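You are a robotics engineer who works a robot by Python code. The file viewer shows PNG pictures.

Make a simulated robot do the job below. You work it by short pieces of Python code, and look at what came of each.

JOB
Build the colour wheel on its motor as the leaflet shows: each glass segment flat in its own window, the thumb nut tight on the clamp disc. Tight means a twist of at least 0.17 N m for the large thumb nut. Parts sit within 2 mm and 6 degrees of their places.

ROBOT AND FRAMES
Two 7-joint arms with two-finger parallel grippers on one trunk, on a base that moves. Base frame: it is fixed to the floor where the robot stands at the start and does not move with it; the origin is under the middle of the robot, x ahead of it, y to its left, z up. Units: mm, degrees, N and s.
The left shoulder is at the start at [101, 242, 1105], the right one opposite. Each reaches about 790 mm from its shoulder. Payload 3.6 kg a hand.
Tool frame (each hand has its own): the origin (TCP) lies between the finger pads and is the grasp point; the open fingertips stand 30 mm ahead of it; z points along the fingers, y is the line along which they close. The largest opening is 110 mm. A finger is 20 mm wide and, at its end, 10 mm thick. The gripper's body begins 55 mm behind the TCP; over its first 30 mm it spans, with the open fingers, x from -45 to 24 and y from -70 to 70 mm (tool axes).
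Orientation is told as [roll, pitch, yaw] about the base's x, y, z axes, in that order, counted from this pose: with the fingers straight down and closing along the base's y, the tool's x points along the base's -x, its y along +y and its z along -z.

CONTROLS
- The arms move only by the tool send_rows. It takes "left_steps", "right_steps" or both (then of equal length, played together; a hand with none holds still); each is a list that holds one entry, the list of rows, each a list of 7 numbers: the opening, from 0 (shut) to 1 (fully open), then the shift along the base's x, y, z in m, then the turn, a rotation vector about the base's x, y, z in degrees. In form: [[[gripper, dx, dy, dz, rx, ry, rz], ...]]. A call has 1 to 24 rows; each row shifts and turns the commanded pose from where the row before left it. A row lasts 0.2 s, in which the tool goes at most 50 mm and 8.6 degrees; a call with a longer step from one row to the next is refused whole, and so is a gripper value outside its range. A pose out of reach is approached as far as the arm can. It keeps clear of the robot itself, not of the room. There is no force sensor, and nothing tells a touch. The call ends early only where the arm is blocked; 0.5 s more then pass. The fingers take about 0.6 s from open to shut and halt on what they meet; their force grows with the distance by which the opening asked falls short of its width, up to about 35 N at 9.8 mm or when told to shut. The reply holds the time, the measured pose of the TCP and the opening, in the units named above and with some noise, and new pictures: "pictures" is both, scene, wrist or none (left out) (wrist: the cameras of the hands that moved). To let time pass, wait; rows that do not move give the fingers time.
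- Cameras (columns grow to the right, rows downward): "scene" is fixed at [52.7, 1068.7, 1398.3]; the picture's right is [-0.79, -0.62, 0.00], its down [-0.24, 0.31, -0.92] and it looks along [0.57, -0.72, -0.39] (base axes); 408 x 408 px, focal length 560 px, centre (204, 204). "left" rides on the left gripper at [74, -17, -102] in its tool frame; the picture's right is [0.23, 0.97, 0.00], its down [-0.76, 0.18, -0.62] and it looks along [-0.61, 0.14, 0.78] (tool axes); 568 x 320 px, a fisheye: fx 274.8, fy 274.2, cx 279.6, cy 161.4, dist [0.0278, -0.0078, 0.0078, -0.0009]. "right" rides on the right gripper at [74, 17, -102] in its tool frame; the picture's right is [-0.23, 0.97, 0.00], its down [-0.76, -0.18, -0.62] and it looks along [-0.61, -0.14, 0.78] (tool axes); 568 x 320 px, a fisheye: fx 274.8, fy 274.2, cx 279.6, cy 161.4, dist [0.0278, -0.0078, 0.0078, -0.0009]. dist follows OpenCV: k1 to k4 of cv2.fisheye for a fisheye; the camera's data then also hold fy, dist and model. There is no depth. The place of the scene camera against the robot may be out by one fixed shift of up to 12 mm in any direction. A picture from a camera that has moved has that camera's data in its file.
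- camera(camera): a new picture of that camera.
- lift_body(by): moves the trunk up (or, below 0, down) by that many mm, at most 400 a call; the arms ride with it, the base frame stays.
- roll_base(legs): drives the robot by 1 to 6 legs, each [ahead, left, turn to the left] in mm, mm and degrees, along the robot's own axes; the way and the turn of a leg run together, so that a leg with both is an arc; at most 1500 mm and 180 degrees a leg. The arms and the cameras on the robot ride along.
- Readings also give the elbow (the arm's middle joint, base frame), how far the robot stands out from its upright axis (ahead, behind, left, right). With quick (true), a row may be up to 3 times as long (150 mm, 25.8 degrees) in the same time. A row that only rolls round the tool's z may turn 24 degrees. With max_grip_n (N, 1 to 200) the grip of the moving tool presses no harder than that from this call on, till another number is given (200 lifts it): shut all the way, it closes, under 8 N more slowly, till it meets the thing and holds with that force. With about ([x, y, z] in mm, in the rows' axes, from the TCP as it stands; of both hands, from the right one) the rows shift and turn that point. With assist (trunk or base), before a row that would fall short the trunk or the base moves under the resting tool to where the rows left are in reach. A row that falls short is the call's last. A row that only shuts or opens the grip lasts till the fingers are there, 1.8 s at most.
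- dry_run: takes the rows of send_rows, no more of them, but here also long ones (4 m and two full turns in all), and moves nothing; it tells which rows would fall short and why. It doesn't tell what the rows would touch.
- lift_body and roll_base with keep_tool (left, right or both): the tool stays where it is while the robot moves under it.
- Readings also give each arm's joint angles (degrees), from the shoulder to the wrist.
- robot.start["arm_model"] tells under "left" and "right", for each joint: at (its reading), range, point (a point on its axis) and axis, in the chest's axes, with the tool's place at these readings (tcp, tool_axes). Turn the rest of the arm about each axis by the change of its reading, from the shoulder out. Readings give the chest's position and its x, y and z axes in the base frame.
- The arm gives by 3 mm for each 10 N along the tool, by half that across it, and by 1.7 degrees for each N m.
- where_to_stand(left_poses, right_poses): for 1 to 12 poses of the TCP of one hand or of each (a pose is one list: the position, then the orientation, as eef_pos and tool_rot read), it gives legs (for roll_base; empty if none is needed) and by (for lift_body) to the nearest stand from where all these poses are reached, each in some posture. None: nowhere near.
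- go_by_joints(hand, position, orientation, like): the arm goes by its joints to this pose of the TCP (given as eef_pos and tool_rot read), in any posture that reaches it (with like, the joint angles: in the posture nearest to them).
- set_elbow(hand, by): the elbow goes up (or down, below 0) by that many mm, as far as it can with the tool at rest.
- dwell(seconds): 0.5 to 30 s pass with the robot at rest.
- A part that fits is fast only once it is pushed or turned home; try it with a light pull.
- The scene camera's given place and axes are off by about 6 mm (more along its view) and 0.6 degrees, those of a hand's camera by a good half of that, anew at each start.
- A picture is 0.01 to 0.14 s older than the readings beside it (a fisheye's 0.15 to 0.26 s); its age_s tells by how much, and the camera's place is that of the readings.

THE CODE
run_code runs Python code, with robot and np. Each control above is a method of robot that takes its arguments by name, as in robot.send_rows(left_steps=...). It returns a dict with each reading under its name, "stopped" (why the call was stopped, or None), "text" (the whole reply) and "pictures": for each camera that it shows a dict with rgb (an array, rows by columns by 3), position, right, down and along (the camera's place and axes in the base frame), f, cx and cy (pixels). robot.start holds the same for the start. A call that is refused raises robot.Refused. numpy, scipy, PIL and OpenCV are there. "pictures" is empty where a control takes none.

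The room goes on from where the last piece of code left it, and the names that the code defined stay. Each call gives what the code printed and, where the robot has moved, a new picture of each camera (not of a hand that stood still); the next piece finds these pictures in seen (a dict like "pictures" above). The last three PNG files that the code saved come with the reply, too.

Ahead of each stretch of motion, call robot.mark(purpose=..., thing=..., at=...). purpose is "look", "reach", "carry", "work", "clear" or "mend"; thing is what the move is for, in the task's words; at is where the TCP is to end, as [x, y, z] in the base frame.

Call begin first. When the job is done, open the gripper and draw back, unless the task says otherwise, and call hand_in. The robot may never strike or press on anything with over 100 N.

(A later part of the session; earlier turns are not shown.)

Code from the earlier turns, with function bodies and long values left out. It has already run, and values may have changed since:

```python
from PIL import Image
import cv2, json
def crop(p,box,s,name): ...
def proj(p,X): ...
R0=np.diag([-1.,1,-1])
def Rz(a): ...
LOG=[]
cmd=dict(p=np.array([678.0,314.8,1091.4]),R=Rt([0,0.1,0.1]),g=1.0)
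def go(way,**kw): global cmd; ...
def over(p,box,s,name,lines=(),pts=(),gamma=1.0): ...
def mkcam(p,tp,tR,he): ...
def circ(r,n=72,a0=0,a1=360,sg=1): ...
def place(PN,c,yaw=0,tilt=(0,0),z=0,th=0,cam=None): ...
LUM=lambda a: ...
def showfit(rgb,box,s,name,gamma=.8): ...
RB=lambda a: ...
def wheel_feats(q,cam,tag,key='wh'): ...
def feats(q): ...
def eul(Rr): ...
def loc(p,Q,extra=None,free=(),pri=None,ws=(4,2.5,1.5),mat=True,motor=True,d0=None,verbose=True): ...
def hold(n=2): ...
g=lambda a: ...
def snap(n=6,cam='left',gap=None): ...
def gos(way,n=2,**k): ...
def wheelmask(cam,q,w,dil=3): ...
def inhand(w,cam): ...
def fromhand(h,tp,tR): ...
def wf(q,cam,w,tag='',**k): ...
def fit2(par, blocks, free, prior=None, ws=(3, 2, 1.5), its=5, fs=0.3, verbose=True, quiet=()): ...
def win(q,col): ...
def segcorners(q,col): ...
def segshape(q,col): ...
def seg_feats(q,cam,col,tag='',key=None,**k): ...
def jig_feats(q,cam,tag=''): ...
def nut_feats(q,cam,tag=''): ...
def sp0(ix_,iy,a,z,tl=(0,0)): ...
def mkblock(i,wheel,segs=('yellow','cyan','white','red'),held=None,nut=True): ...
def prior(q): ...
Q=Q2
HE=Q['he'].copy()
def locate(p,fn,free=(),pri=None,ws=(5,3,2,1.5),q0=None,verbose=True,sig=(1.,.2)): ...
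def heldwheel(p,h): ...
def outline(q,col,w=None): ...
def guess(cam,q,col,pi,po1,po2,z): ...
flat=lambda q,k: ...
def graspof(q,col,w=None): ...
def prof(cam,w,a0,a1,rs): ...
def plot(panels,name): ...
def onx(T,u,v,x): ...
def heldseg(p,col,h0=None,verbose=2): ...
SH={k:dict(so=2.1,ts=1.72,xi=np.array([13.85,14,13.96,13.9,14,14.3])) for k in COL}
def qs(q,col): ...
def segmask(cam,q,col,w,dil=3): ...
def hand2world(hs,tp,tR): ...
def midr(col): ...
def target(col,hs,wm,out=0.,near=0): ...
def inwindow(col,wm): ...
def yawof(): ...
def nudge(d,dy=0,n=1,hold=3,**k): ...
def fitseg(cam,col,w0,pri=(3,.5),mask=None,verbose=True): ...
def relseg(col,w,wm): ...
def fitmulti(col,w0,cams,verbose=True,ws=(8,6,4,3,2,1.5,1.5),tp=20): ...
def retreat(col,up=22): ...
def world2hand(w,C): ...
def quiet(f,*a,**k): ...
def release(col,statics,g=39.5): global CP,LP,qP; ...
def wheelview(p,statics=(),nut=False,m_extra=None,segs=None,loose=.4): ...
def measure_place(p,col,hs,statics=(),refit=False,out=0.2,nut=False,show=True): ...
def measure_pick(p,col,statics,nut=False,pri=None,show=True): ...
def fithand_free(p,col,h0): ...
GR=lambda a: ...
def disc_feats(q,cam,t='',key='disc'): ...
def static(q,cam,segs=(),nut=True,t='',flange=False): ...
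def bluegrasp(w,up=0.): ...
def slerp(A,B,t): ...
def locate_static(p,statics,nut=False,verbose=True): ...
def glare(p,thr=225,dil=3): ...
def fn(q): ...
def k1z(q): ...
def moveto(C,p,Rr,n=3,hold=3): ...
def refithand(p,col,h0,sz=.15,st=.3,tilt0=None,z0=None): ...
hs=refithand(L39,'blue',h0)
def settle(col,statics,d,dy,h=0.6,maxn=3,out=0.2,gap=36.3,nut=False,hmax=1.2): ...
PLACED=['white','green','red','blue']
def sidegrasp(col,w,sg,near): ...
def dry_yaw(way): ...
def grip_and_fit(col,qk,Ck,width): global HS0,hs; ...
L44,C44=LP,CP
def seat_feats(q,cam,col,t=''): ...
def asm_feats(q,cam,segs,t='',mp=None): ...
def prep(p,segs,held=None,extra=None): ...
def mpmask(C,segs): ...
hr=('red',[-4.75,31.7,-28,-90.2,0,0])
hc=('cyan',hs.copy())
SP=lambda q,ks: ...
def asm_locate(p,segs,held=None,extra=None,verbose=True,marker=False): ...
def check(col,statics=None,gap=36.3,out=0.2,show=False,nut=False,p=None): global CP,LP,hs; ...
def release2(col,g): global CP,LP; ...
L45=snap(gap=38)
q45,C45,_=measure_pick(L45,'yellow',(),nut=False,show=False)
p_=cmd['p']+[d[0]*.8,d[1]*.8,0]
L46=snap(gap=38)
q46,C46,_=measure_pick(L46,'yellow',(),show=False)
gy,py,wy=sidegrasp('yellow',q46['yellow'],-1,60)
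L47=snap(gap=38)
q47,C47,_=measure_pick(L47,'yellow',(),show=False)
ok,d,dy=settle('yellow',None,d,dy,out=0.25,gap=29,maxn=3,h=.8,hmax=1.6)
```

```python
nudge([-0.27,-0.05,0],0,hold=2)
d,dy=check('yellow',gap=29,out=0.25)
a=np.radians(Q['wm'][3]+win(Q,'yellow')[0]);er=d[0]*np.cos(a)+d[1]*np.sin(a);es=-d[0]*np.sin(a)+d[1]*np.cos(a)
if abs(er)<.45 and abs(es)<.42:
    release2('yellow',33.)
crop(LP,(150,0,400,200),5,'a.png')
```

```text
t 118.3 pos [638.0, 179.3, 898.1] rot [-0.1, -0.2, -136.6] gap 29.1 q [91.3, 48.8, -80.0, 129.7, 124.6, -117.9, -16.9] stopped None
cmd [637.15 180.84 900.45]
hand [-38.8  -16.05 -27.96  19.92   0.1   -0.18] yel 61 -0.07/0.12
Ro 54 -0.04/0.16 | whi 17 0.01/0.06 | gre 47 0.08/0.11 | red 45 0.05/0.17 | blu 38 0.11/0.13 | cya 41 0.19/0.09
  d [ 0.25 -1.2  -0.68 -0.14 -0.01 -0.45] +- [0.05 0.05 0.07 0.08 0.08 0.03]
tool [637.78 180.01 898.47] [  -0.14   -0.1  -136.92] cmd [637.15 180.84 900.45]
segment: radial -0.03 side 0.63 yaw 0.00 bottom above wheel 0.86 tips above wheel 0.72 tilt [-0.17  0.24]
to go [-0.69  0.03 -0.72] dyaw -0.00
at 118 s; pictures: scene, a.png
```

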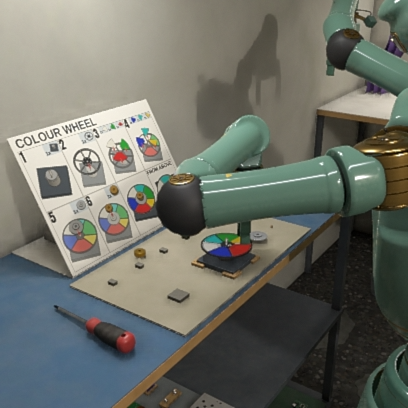

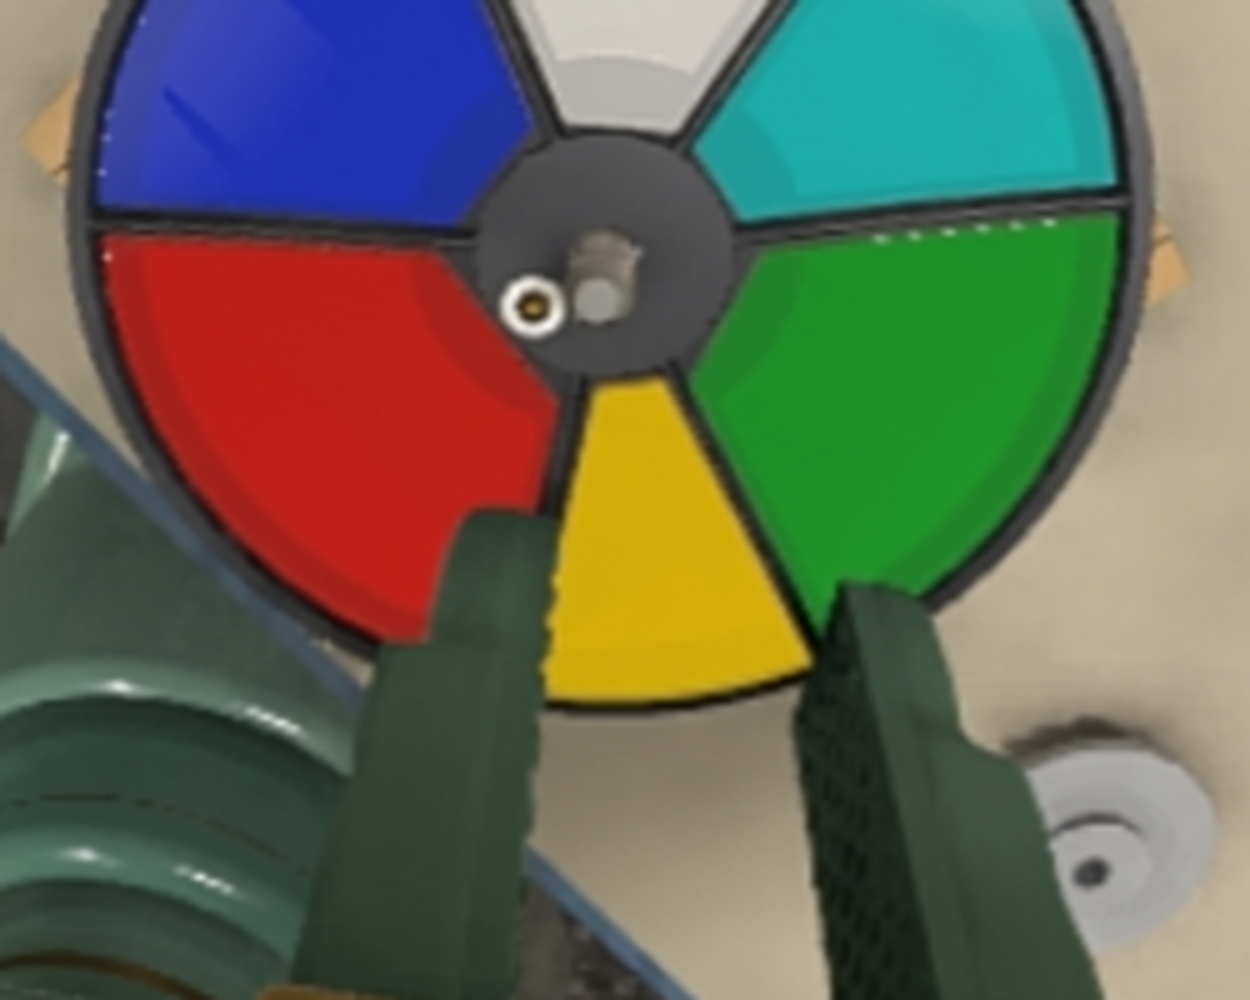

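```python
nudge([-0.25,0.12,0],0,hold=2)
d,dy=check('yellow',gap=29,out=0.25)
a=np.radians(Q['wm'][3]+win(Q,'yellow')[0]);er=d[0]*np.cos(a)+d[1]*np.sin(a);es=-d[0]*np.sin(a)+d[1]*np.cos(a)
if abs(er)<.45 and abs(es)<.45:
    release2('yellow',33.)
crop(LP,(150,0,400,200),5,'a.png')
```

```text
t 119.0 pos [638.4, 179.1, 899.5] rot [-0.1, -0.2, -136.6] gap 29.1 q [91.4, 48.9, -80.1, 129.9, 124.7, -117.9, -16.7] stopped None
cmd [636.9  180.96 900.45]
hand [-38.8  -16.07 -27.97  19.93   0.08  -0.14] yel 61 -0.04/0.10
Ro 52 -0.07/0.20 | whi 17 -0.02/0.06 | gre 58 0.06/0.10 | red 44 0.04/0.14 | blu 37 0.12/0.12 | cya 40 0.20/0.11
  d [-1.    0.11 -1.16 -0.04  0.07 -0.4 ] +- [0.05 0.05 0.07 0.08 0.08 0.03]
tool [636.97 180.2  899.01] [  -0.14   -0.15 -136.91] cmd [636.9  180.96 900.45]
segment: radial 0.18 side -0.21 yaw 0.02 bottom above wheel 1.37 tips above wheel 1.26 tilt [-0.16  0.26]
to go [ 0.15 -0.16 -1.26] dyaw -0.02
t 120.4 pos [637.1, 180.6, 921.4] rot [-0.1, -0.2, -136.5] gap 33.2 q [95.4, 48.8, -80.0, 130.0, 129.3, -119.0, -15.5] stopped None
cmd [636.9  180.96 922.45]
Ro 68 -0.00/0.15 | Ri 14 1.03/0.11 | sp 1 -0.51/0.00 | whi 13 0.04/0.07 | gre 65 0.03/0.11 | red 54 0.06/0.13 | blu 35 0.16/0.12 | cya 37 0.22/0.07
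  d [-0.5   0.29  0.46 -0.06  0.06 -0.39] +- [0.09 0.08 0.07 0.08 0.09 0.04]
tool [636.57 179.97 920.43] [  -0.12   -0.17 -136.88] cmd [636.9  180.96 922.45]
yel 59 -0.00/0.09
  s_yellow [-0.28  0.02 -0.21  1.49 13.11 50.12] +- [0.08 0.11 0.2  0.04 0.08 0.08]
at 120 s; pictures: scene, left, a.png
```

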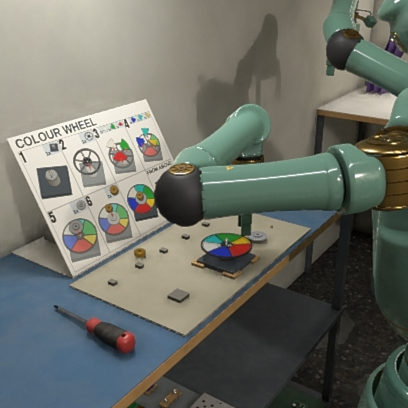

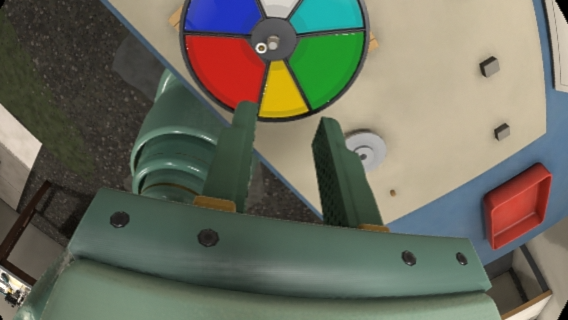

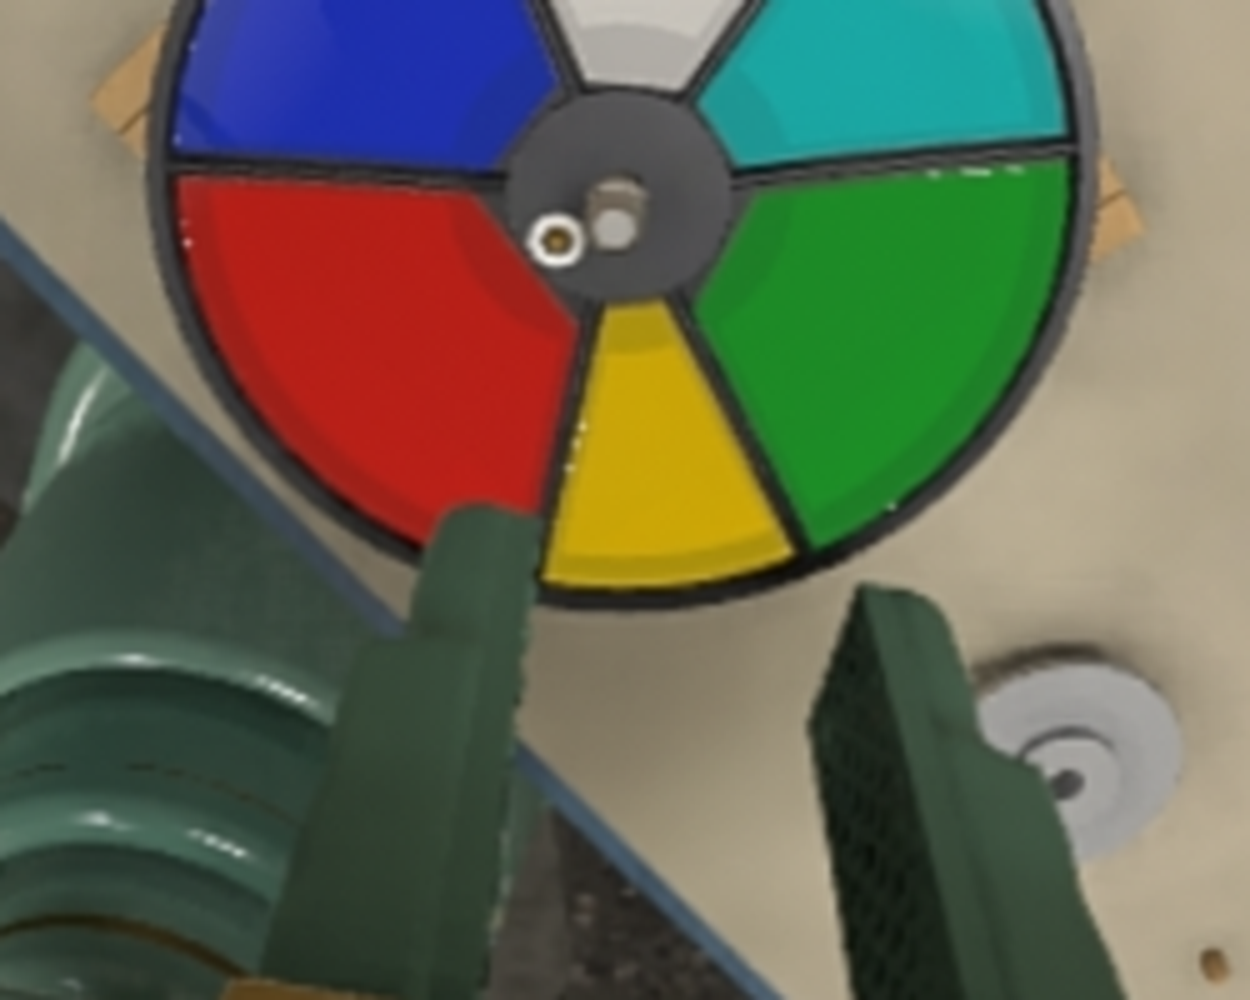

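```python
PLACED.append('yellow')
robot.mark(purpose="reach",thing="clamp disc",at=[658.8,91.6,866.3])
r=gos([([652,118,915],-120,28),([658.8,92.5,895],-112,None),([658.8,92.5,876.5],-112,None,2)],n=3)
L48=snap(gap=28)
(q1,_),_=quiet(locate,L48,lambda q,c_:static(q,c_,('disc',),nut=False),ws=(8,6,4,2.5),verbose=False)
q48,C48=locate(L48,lambda q,c_:static(q,c_,('disc',),nut=False),['disc'],pri=lambda q:[(q['disc'][2]-836.23)/.05,q['disc'][3:]/.05],ws=(4,2.5,1.5,1.5),q0=q1)
print(q48['disc'][:3]-C48['tp'])
showfit(L48['rgb'],(0,0,568,250),2.4,'a.png');crop(L48,(210,50,370,190),7,'b.png')
```

```text
t 122.5 pos [658.7, 90.9, 874.4] rot [-0.3, -0.2, -112.1] gap 28.7 q [93.4, 30.9, -87.4, 118.2, 118.5, -112.0, 11.4] stopped None
cmd [658.8  92.5 876.5]
mat 41 -0.00/0.07 | jN 3 -0.06/0.11 | dF 12 -0.09/0.24 | dN 22 0.05/0.13 | bN 18 -0.06/0.23 | dh 20 -0.08/0.05
  d [-0.4   0.56  0.22  0.06  0.   -0.11] +- [0.23 0.13 0.17 0.07 0.08 0.06]
  disc [658.18  91.5  836.23  -0.    -0.  ] +- [0.18 0.14 0.05 0.05 0.05]
tool [657.05  89.92 873.37] [  -0.35   -0.06 -112.16] cmd [658.8  92.5 876.5] [   0.    0. -112.]
[  1.12269231   1.57733829 -37.13376363]
at 123 s; pictures: scene, left, a.png, b.png
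```

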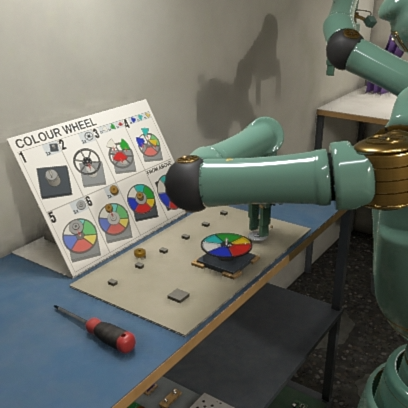

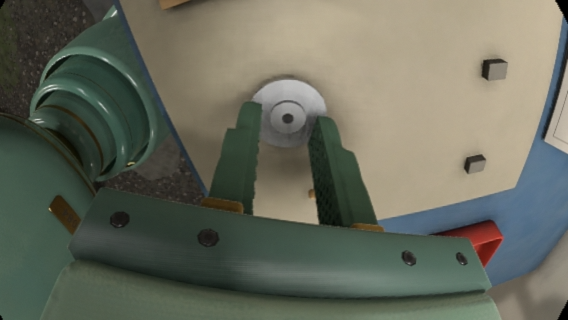

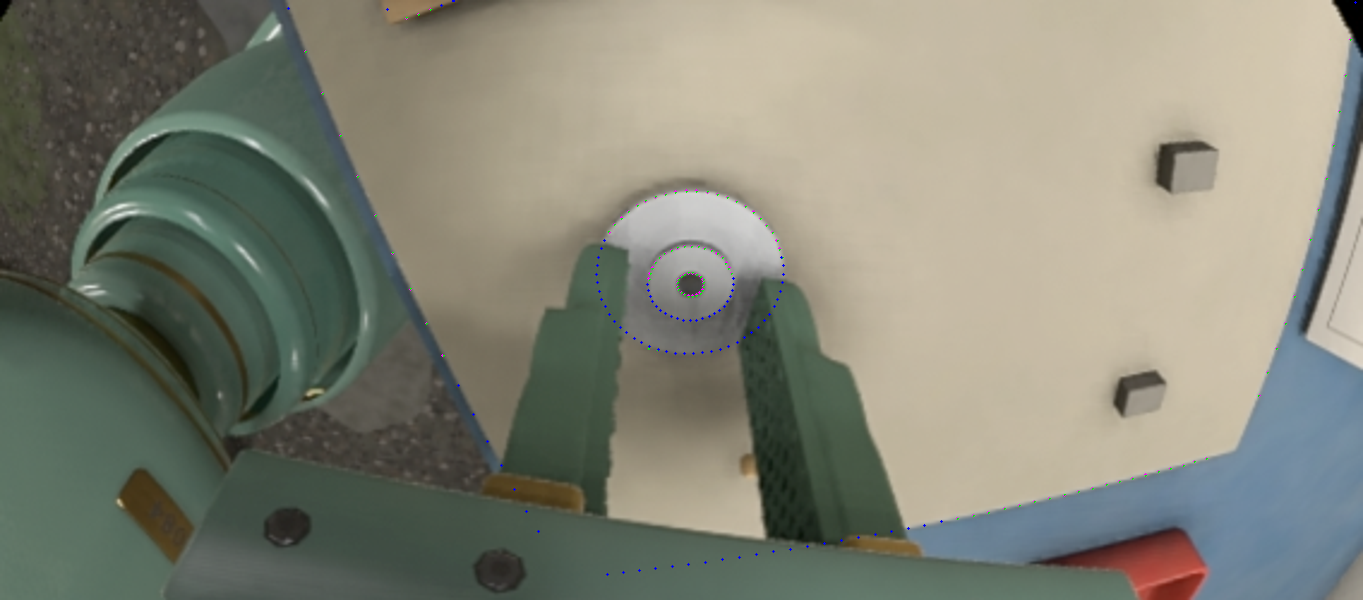

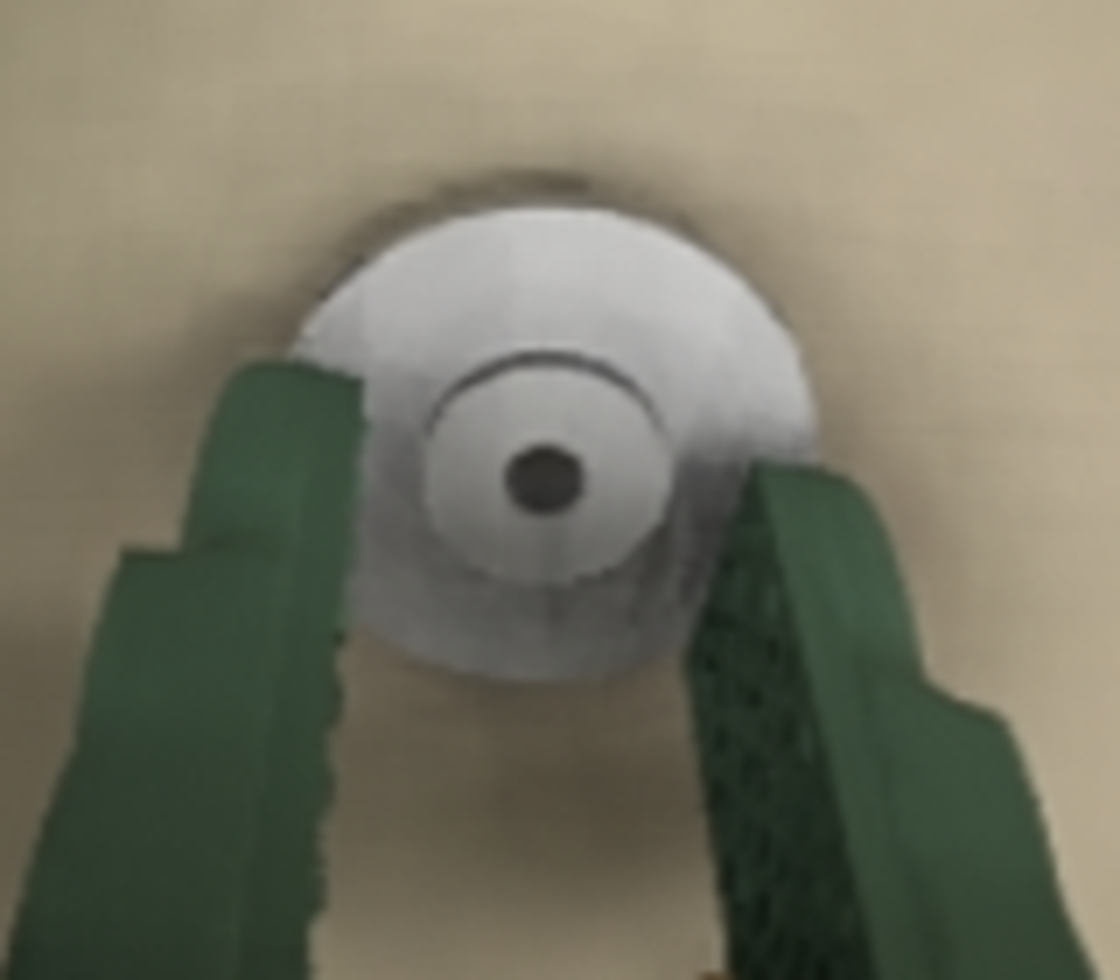

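```python
Q['disc']=q48['disc'].copy()
r=nudge([0.9,1.3,-7.0],0,n=2)
L49=snap(gap=28.5)
q49,C49=locate(L49,lambda q,c_:static(q,c_,('disc',),nut=False),['disc'],pri=lambda q:[(q['disc'][2]-836.23)/.05,q['disc'][3:]/.05],ws=(5,4,2.5,1.5,1.5))
print(q49['disc'][:3]-C49['tp'])
```

```text
t 123.6 pos [659.5, 92.5, 866.9] rot [-0.3, -0.2, -112.1] gap 28.7 q [92.4, 31.1, -87.5, 117.8, 117.3, -111.7, 10.6] stopped None
cmd [659.7  93.8 869.5]
mat 39 0.01/0.06 | jF 6 0.01/0.08 | dF 11 -0.10/0.33 | dN 20 0.02/0.20 | bN 18 -0.06/0.27 | dh 20 -0.14/0.16
  d [-0.02 -1.84  0.36  0.01 -0.08 -0.01] +- [0.23 0.11 0.18 0.08 0.08 0.07]
  disc [658.14  91.66 836.23  -0.01  -0.  ] +- [0.19 0.13 0.05 0.05 0.05]
tool [659.02  91.69 867.36] [  -0.27   -0.12 -112.18] cmd [659.7  93.8 869.5] [   0.    0. -112.]
[ -0.88474374  -0.02931887 -31.12598014]
at 124 s; pictures: scene, left
```

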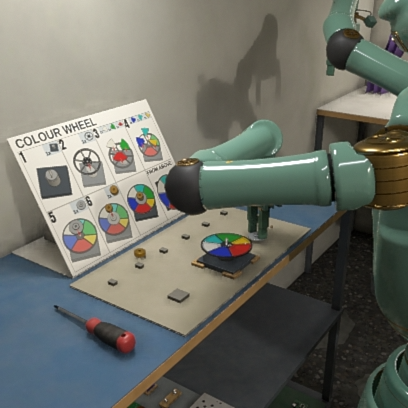

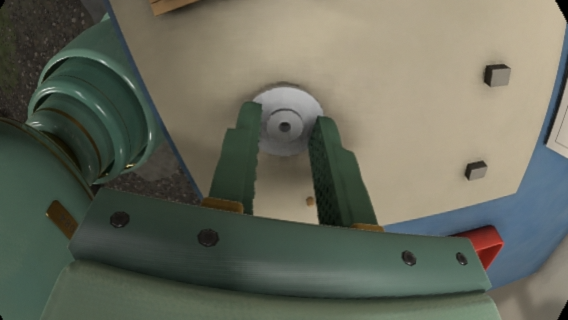

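```python
p_=cmd['p']+[-0.6,0,-1.1]
r=go([(p_,cmd['R'],None,1),(p_,cmd['R'],None,1),(p_,cmd['R'],0.)],max_grip_n=7)
L50=snap(gap=19.5)
q50,C50=locate(L50,lambda q,c_:static(q,c_,('disc',),nut=False),['disc'],pri=lambda q:[(q['disc'][2]-836.23)/.05,q['disc'][3:]/.05],ws=(5,4,2.5,1.5,1.5))
print(q50['disc'][:3]-C50['tp'])
showfit(L50['rgb'],(210,50,370,190),7,'b.png')
```

```text
t 125.0 pos [658.9, 92.3, 867.1] rot [-0.2, -0.2, -112.1] gap 18.3 q [92.3, 31.2, -87.6, 118.0, 117.1, -111.6, 10.7] stopped None
cmd [659.1  93.8 868.4]
mat 43 0.01/0.06 | jF 8 -0.02/0.16 | dF 6 -0.06/0.16 | dN 18 0.02/0.22 | bN 10 -0.08/0.21 | dh 20 -0.07/0.12
  d [-0.49 -0.18 -0.29  0.09  0.08 -0.15] +- [0.23 0.1  0.18 0.08 0.08 0.07]
  disc [657.84  91.71 836.23  -0.01  -0.  ] +- [0.2  0.14 0.05 0.05 0.05]
tool [658.24  92.38 866.78] [  -0.29   -0.13 -112.21] cmd [659.1  93.8 868.4] [   0.    0. -112.]
[ -0.40209218  -0.67009396 -30.54783684]
at 125 s; pictures: scene, left, b.png
```

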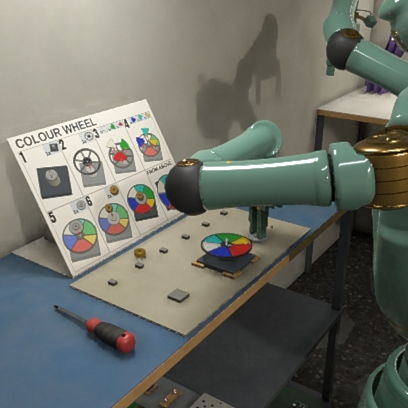

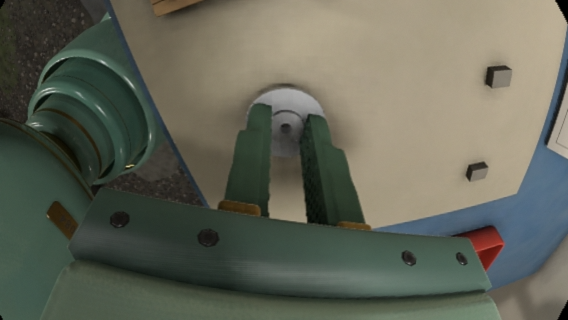

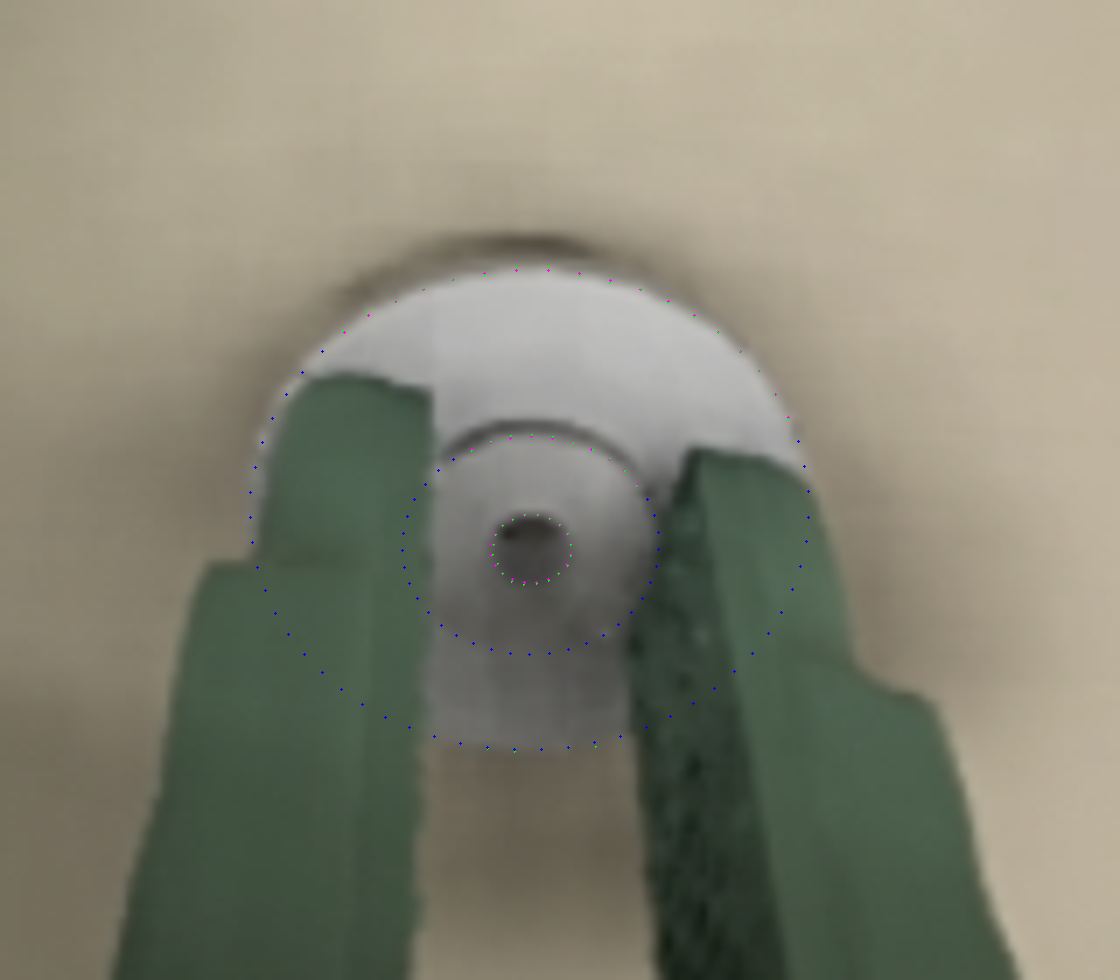

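```python
LY=LP;CY=CP
_,Ca=asm_locate(L44,['white','green','red','blue'],hc,verbose=False)
_,Cb=asm_locate(L46,['white','green','red','blue','cyan'],verbose=True)
_,Cc=asm_locate(LOG[54],['white','green','red','blue'],verbose=False)
_,Cd=asm_locate(LOG[39],['white','green'],hr,verbose=False)
tiles=[]
for C in(Ca,Cb,Cc,Cd,CY):
    u,v=proj(C,[654.3,218.1,876]);b=(int(u)-20,int(v)-20,int(u)+20,int(v)+20)
    B=circ(2.5,24)[0];B=np.r_[B,B[:1]]
    over(C,b,10,'t.png',[B+[654.3,218.1,868.05],(B*.8+[654.3,218.1,882.3],(0,255,0))],gamma=.7);tiles.append(np.array(Image.open('t.png')))
    print(b)
Image.fromarray(np.vstack([np.hstack(tiles[:3]),np.hstack(tiles[3:]+[tiles[0]*0])])).save('a.png')
```

```text
Ro 47 -0.01/0.15 | sp 5 0.01/0.06 | whi 65 -0.01/0.23 | gre 40 0.01/0.18 | red 9 -0.19/0.25 | blu 57 -0.03/0.06 | cya 65 -0.05/0.34
  d [-0.34 -0.49  1.37 -0.01 -0.21 -0.19] +- [0.07 0.07 0.15 0.04 0.05 0.04]
tool [778.21 243.1  856.49] [-0.23 -0.04 62.67] cmd [777.43 243.58 856.24]
(320, 57, 360, 97)
(535, 65, 575, 105)
(289, 132, 329, 172)
(320, 94, 360, 134)
(253, 22, 293, 62)
at 125 s; pictures: t.png, a.png
```

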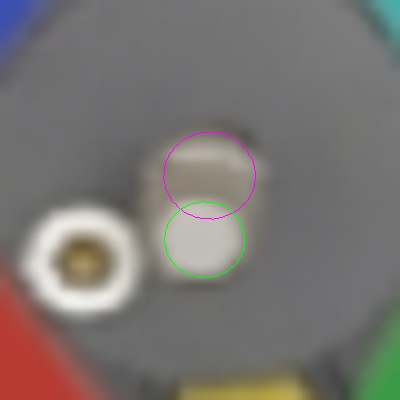

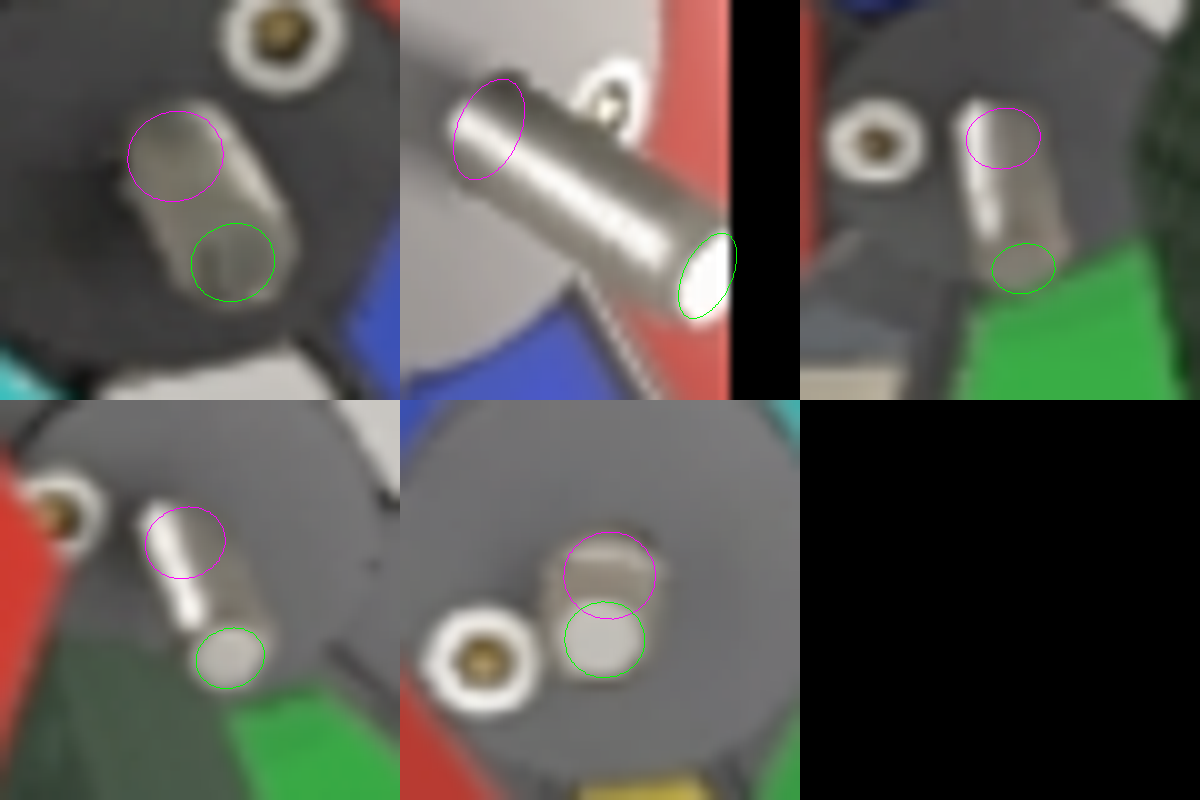

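```python
SHAFT=np.array([654.27,218.1,882.3])
hd=np.array([*(R0@C50['tR'].T@(q50['disc'][:3]-C50['tp'])),0,0]);print(hd)
robot.mark(purpose="carry",thing="clamp disc",at=[654.3,218.1,901])
t=SHAFT[:2]-(Rz(-80)@hd[:3])[:2]
r=gos([(cmd['p']+[0,0,12],cmd['R'],None,2),([658,125,925],-104,None),([*(t+[0,-12]),932],-82,None),([*(t+[0,1]),919.5],-80,None,2)],n=3,max_grip_n=10)
def discmask(cam,w,dil=3):
    m=np.zeros((320,568),np.uint8)
    for z in(0,-2.5):cv2.fillPoly(m,[proj(cam,place(circ(22),w[:3],0,w[3:5],z=z)[0]).round().astype(np.int32)],1)
    return cv2.dilate(m,np.ones((2*dil+1,2*dil+1),np.uint8))>0
def check_disc(show=True):
    global hd,LP,CP
    LP=snap(gap=19);c_=mkcam(LP,np.zeros(3),R0,HE);q=dict(Q,disc=hd.copy())
    def fn(q):
        F=disc_feats(q,c_)
        F[0]['ch']=LUM;F[0]['pol']=0
        return F
    q=fit2(q,[(fn,None)],['disc'],lambda q:[(q['disc'][2]+30.55)/.1,q['disc'][3:]/1.5],ws=(4,2.5,1.5,1.5));hd=q['disc']
    if show:showfit(LP['rgb'],(190,30,400,200),6,'b.png')
    _,CP=asm_locate(LP,PLACED,extra=discmask(c_,hd))
    X=CP['tp']+CP['tR']@R0@hd[:3];print('disc top',X.round(2),'to go',(SHAFT-X)[:2].round(2),'underside above tip %.2f above wheel %.2f'%(X[2]-2.4-SHAFT[2],X[2]-2.4-868.05))
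    return X
X=check_disc()
```

```text
[  0.70510497   0.0372283  -30.54967235   0.           0.        ]
t 127.5 pos [654.4, 221.0, 916.8] rot [-0.1, -0.1, -80.0] gap 18.3 q [102.9, 56.0, -89.4, 127.4, 125.8, -110.0, 27.0] stopped None
cmd [654.11 219.79 919.5 ]
dF 5 -0.03/0.05 | dN 13 0.07/0.70 | bN 11 -0.35/0.62 | dh 20 -0.04/0.22
  disc [  0.72   0.09 -30.56   1.27  -0.42] +- [0.07 0.09 0.1  1.   0.34]
Ro 75 0.07/0.21 | whi 50 0.00/0.17 | gre 6 -0.03/0.06 | red 47 -0.00/0.15 | blu 57 0.11/0.07 | cya 25 0.09/0.22 | yel 11 -0.15/0.08
  d [ 0.72  0.41  0.17 -0.12  0.03 -0.39] +- [0.07 0.06 0.06 0.07 0.07 0.04]
tool [654.66 219.46 917.61] [ -0.09  -0.23 -80.4 ] cmd [654.11 219.79 919.5 ]
disc top [654.84 218.64 887.06] to go [-0.57 -0.54] underside above tip 2.36 above wheel 16.61
at 128 s; pictures: scene, left, b.png
```

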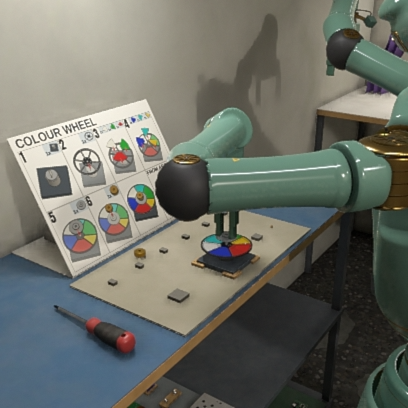

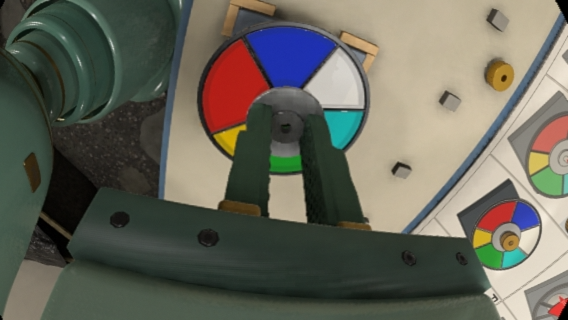

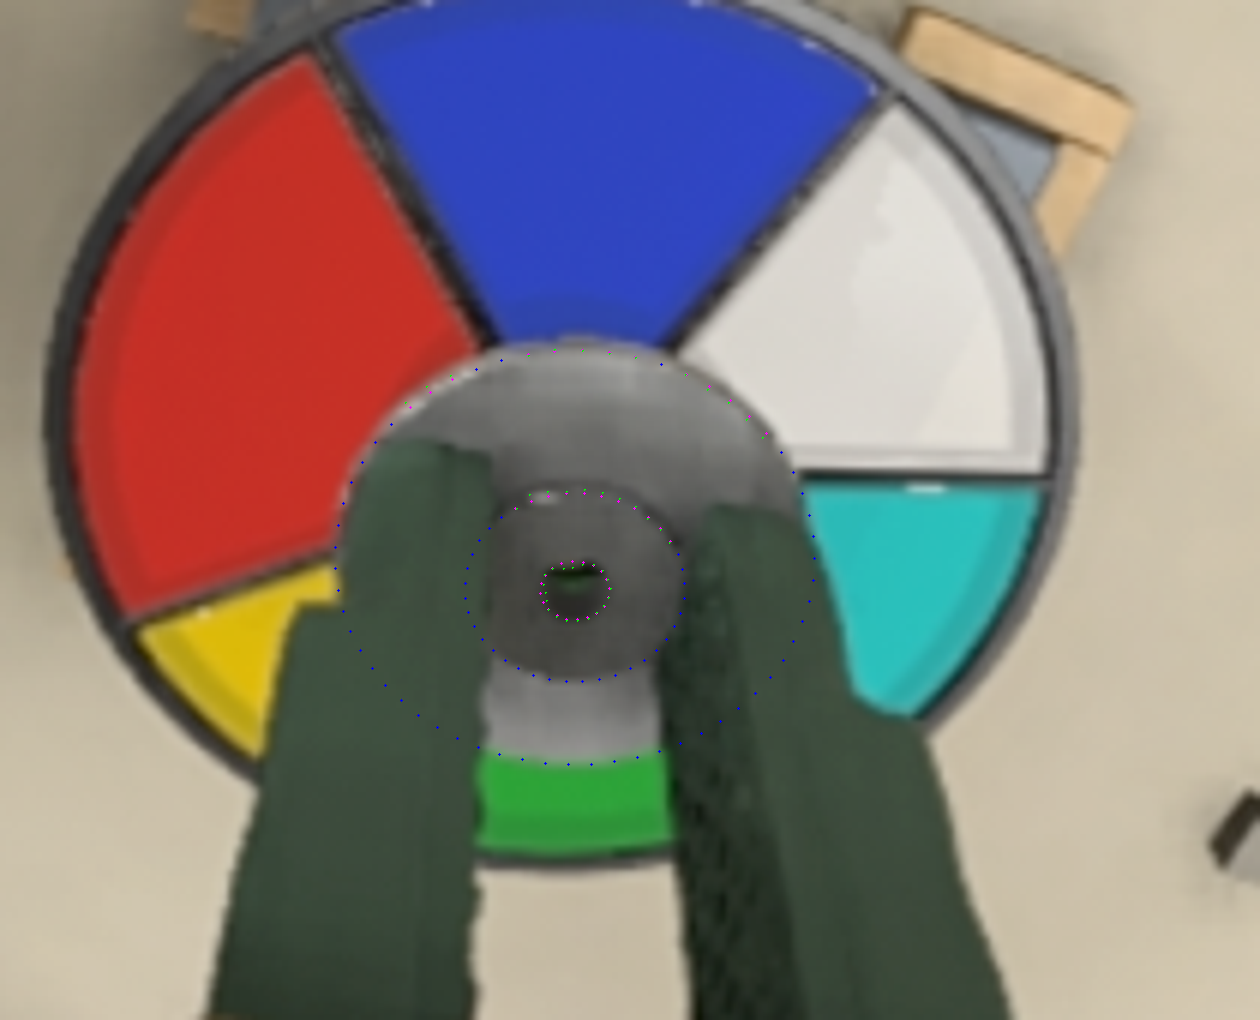

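```python
p_=cmd['p']+[-0.45,-0.45,0]
r=gos([(p_+[0,0,-1.5],cmd['R'],None,1),(p_+[0,0,-9],cmd['R'],None,4)],n=2)
X=check_disc()
```

```text
t 129.0 pos [655.4, 218.2, 908.6] rot [-0.1, 0.0, -80.0] gap 18.3 q [101.6, 55.7, -89.7, 127.6, 123.9, -109.2, 27.0] stopped None
cmd [653.66 219.34 910.5 ]
dF 5 -0.02/0.04 | dN 13 0.13/0.39 | bN 11 -0.17/0.53 | dh 20 -0.24/0.27
  disc [  0.69   0.03 -30.55   1.45  -0.55] +- [0.07 0.09 0.1  0.99 0.34]
Ro 74 0.01/0.23 | whi 51 0.00/0.18 | gre 6 0.01/0.07 | red 45 0.06/0.14 | blu 53 0.13/0.07 | cya 26 0.15/0.23 | yel 11 -0.14/0.04
  d [ 0.3  -0.67  0.28 -0.15  0.14 -0.42] +- [0.06 0.05 0.05 0.07 0.07 0.04]
tool [653.96 218.06 909.15] [  0.    -0.06 -80.42] cmd [653.66 219.34 910.5 ]
disc top [654.11 217.35 878.6 ] to go [0.16 0.75] underside above tip -6.10 above wheel 8.15
at 129 s; pictures: scene, left, b.png
```

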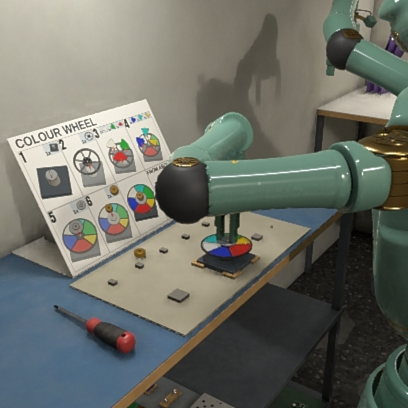

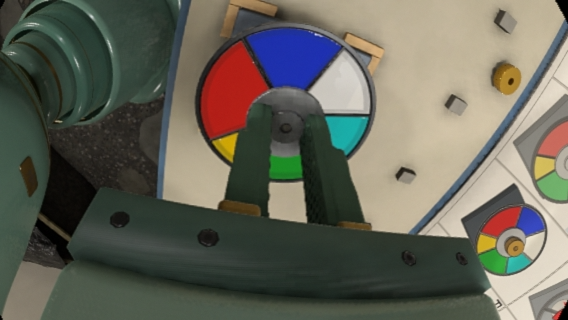

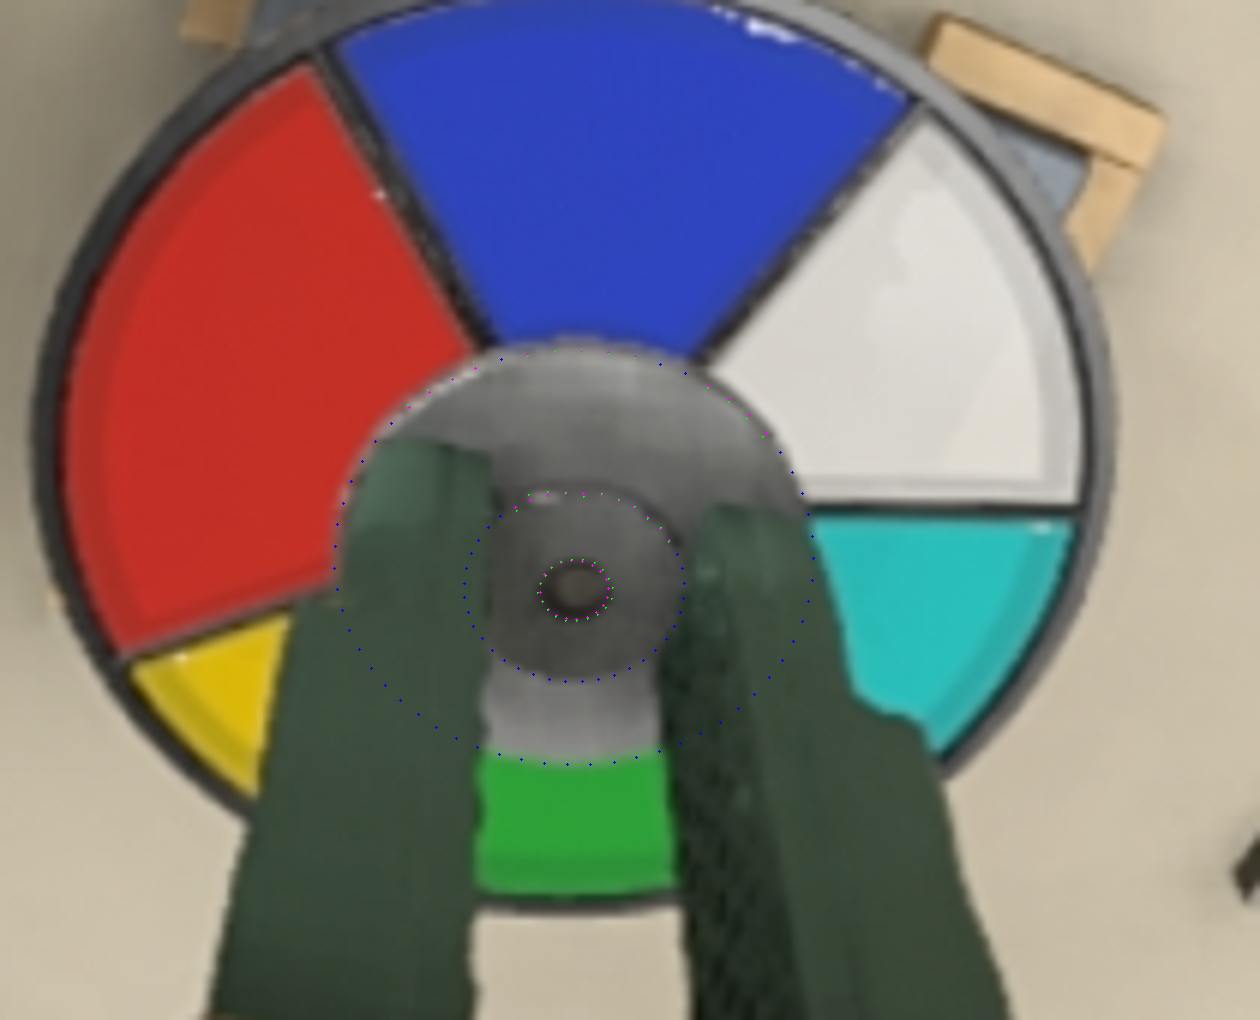

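```python
print(cmd); print(Q)
p=snap(gap=18.3)
from PIL import Image
Image.fromarray(np.clip(p['rgb'],0,255).astype(np.uint8)).resize((1136,640),Image.LANCZOS).save('now.png')
```

```text
{'p': array([653.66089709, 219.33792821, 910.5       ]), 'R': array([[-0.17364818,  0.98480775,  0.        ],
       [ 0.98480775,  0.17364818,  0.        ],
       [ 0.        ,  0.        , -1.        ]]), 'g': 0.0}
{'he': array([-0.04458252, -4.1016757 ,  3.13163752, -0.29916438,  0.15187421,  0.10577665]), 'hw': array([-0.56377841,  1.209623  ]), 'mat': array([715.85942242, 222.67139927, 825.86198942,   3.59202946]), 'matsz': array([139.77135363, 249.49065014]), 'plate': array([654.52415203, 218.12899562, 836.92063107,   3.68655586]), 'hp': array(44.46532589), 'zf': array(863.73052102), 'rf': array(17.0182294), 'wh': array([ 643.41868885,  385.61302051,  838.06739429, -104.58356944,   -0.04152278,    0.10757038]), 'Ro': array(53.35183667), 'Ri': array(46.36388232), 'tw': array(3.67479593), 'dl': array(2.06890606), 'hs': array(2.70856748), 'spk': array([ 40.,  80., 152., 200., 254., 316.]), 'rm': array(3.12098707), 'pm': array([8.32167808, 0.00000004]), 'zm': array(-0.1039083), 'd0': array([ 0.29049495, -0.1329847 ,  0.37406354,  0.02184558,  0.05015535, -0.12287147]), 'd1': array([-2.77204762,  0.16325456, -0.11248907,  0.00756098, -0.05234396, -0.13203793]), 'd2': array([ 0.58481287,  0.25907014, -0.70364034,  0.01126228, -0.00946035, -0.15429732]), 'd3': array([-0.13661684, -0.28030891,  0.09518179,  0.06167466,  0.65207711,  0.03883311]), 'so': array(2.04291667), 'Rs': array(49.899621), 'xi': array([13.91562961, 12.50002845, 13.97881601, 13.283051  , 12.50002845, 13.99906628]), 'ts': array(1.63484395), 'yellow': array([772.89559137, 201.2424764 , 827.58455064,  82.60365072,  -0.00009336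,   0.00056047]), 'cyan': array([ 775.35852517,  175.62367645,  827.60883087, -107.68828185,   -0.00474306,   -0.00107365]), 'white': array([ 812.81577335,   74.25205122,  827.50678668, -178.70878797,   -0.00051826,    0.00021843]), 'red': array([ 647.26990609,   70.56786686,  827.61544437, -165.09986936,   -0.00417542,    0.00167632]), 'jig': array([654.51971637, 218.23020641, 832.42496525,   3.62758192]), 'jb': array([52.21053524, 22.99999976]), 'nut': array([812.98274796, 311.56432885, 838.95776209]), 'rn': array(11.84223321), 'tn': array(9.), 'rnh': array(2.96709777), 'wh6': array([ -0.97697852,  49.55852356, -21.12251129, -86.87273242,   0.47089247,  -0.2628329 ]), 'd4': array([-0.2587276 ,  0.92485173,  2.08050014,  0.04184096,  0.02163732, -0.0950137 ]), 'd5': array([-0.06177096,  0.72017612,  0.13927383,  0.0568084 , -0.05575989, -0.11494435]), 'd6': array([ 0.04330641,  1.44091334,  0.39391947, -0.0879505 ,  0.09334006,  1.00378324]), 'd7': array([ 0.66686566, -1.01615569, -0.84357038, -0.07539636,  0.05546562,  0.32290848]), 'wh5': array([ -0.96396086,  49.4747195 , -20.76879795, -86.912392  ,   0.78469281,  -0.30459971]), 'wm': array([ 654.3 ,  218.1 ,  868.05, -177.  ,    0.  ,    0.  ]), 'blue': array([ 816.64263297,   42.61121114,  844.06111025, -148.06041336,    1.31506188,  -19.42968424]), 'green': array([779.90585942, 459.70461273, 835.85285477, -87.12869254,   0.01782547,  -0.21730113]), 'disc': array([658.17588678,  91.49726838, 836.23321539,  -0.00421821,  -0.00075133]), 'rd': array(21.92850805), 'rb': array(9.86117439), 'hb': array(3.189057), 'rdh': array(3.08008317), 'blue_old': array([ 816.85475975,   43.18531162,  844.11534699, -148.11681972,   -0.42304404,  -19.86055994]), 'cyan_old': array([ 775.14118762,  175.3777916 ,  827.57675687, -107.62756662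,   -0.00023463,   -0.00160535]), 'yellow_old': array([772.98377317, 201.10981193, 827.57332285,  82.79622489,   0.002415  ,   0.00557871]), 'tse': array(0.07934801), 'zs': array(-0.25564964), 's_yellow': array([-0.27823738,  0.02484366, -0.20783069,  1.49308639, 13.11400828, 50.11534894]), 's_green': array([ 0.05816086, -0.3452008 ,  0.03985275,  1.45724037, 13.13703256, 50.05578666]), 's_cyan': array([-0.41397471,  0.37675368, -0.13020226,  1.35904246, 13.17540085, 50.10308965]), 's_white': array([-0.43398814, -0.26932575,  0.35434773,  1.37457299, 13.13209473, 50.12038758]), 's_blue': array([-0.08913813,  0.05367716, -0.75424725,  1.412681  , 13.15794588, 50.16137062]), 's_red': array([-0.27118814,  0.12541002, -0.10723474,  1.47559863, 13.17465273, 50.11713002])}
at 129 s; pictures: now.png
```

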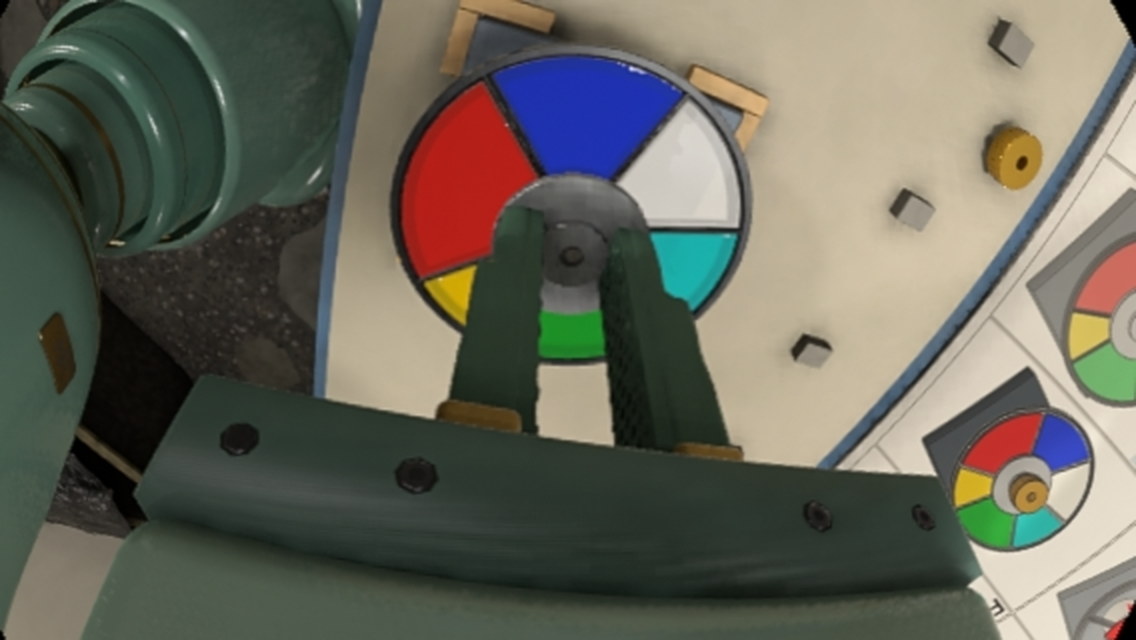

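```python
robot.mark(purpose='carry',thing='clamp disc',at=[653.8,219.8,902.6])
r=nudge([0.1,0.5,-7.9],n=3,hold=3)
X=check_disc()
```

```text
t 130.3 pos [653.8, 218.9, 900.7] rot [-0.1, -0.1, -80.0] gap 18.3 q [100.3, 55.7, -89.9, 127.5, 122.2, -108.4, 26.5] stopped None
cmd [653.76 219.84 902.6 ]
dF 6 -0.04/0.09 | dN 16 0.05/0.30 | bN 11 -0.10/0.42 | dh 7 -0.39/0.13
  disc [  0.63  -0.12 -30.57   1.11  -0.92] +- [0.07 0.12 0.1  0.93 0.36]
Ro 74 -0.06/0.24 | whi 49 0.01/0.17 | gre 6 0.04/0.04 | red 43 0.03/0.14 | blu 50 0.20/0.11 | cya 26 0.06/0.15 | yel 6 -0.16/0.11
  d [ 0.06 -0.48  0.48 -0.07  0.14 -0.48] +- [0.05 0.04 0.05 0.07 0.07 0.04]
tool [654.04 218.13 900.97] [ -0.11  -0.11 -80.4 ] cmd [653.76 219.84 902.6 ]
disc top [653.98 217.42 870.41] to go [0.29 0.68] underside above tip -14.29 above wheel -0.04
at 130 s; pictures: scene, left, b.png
```

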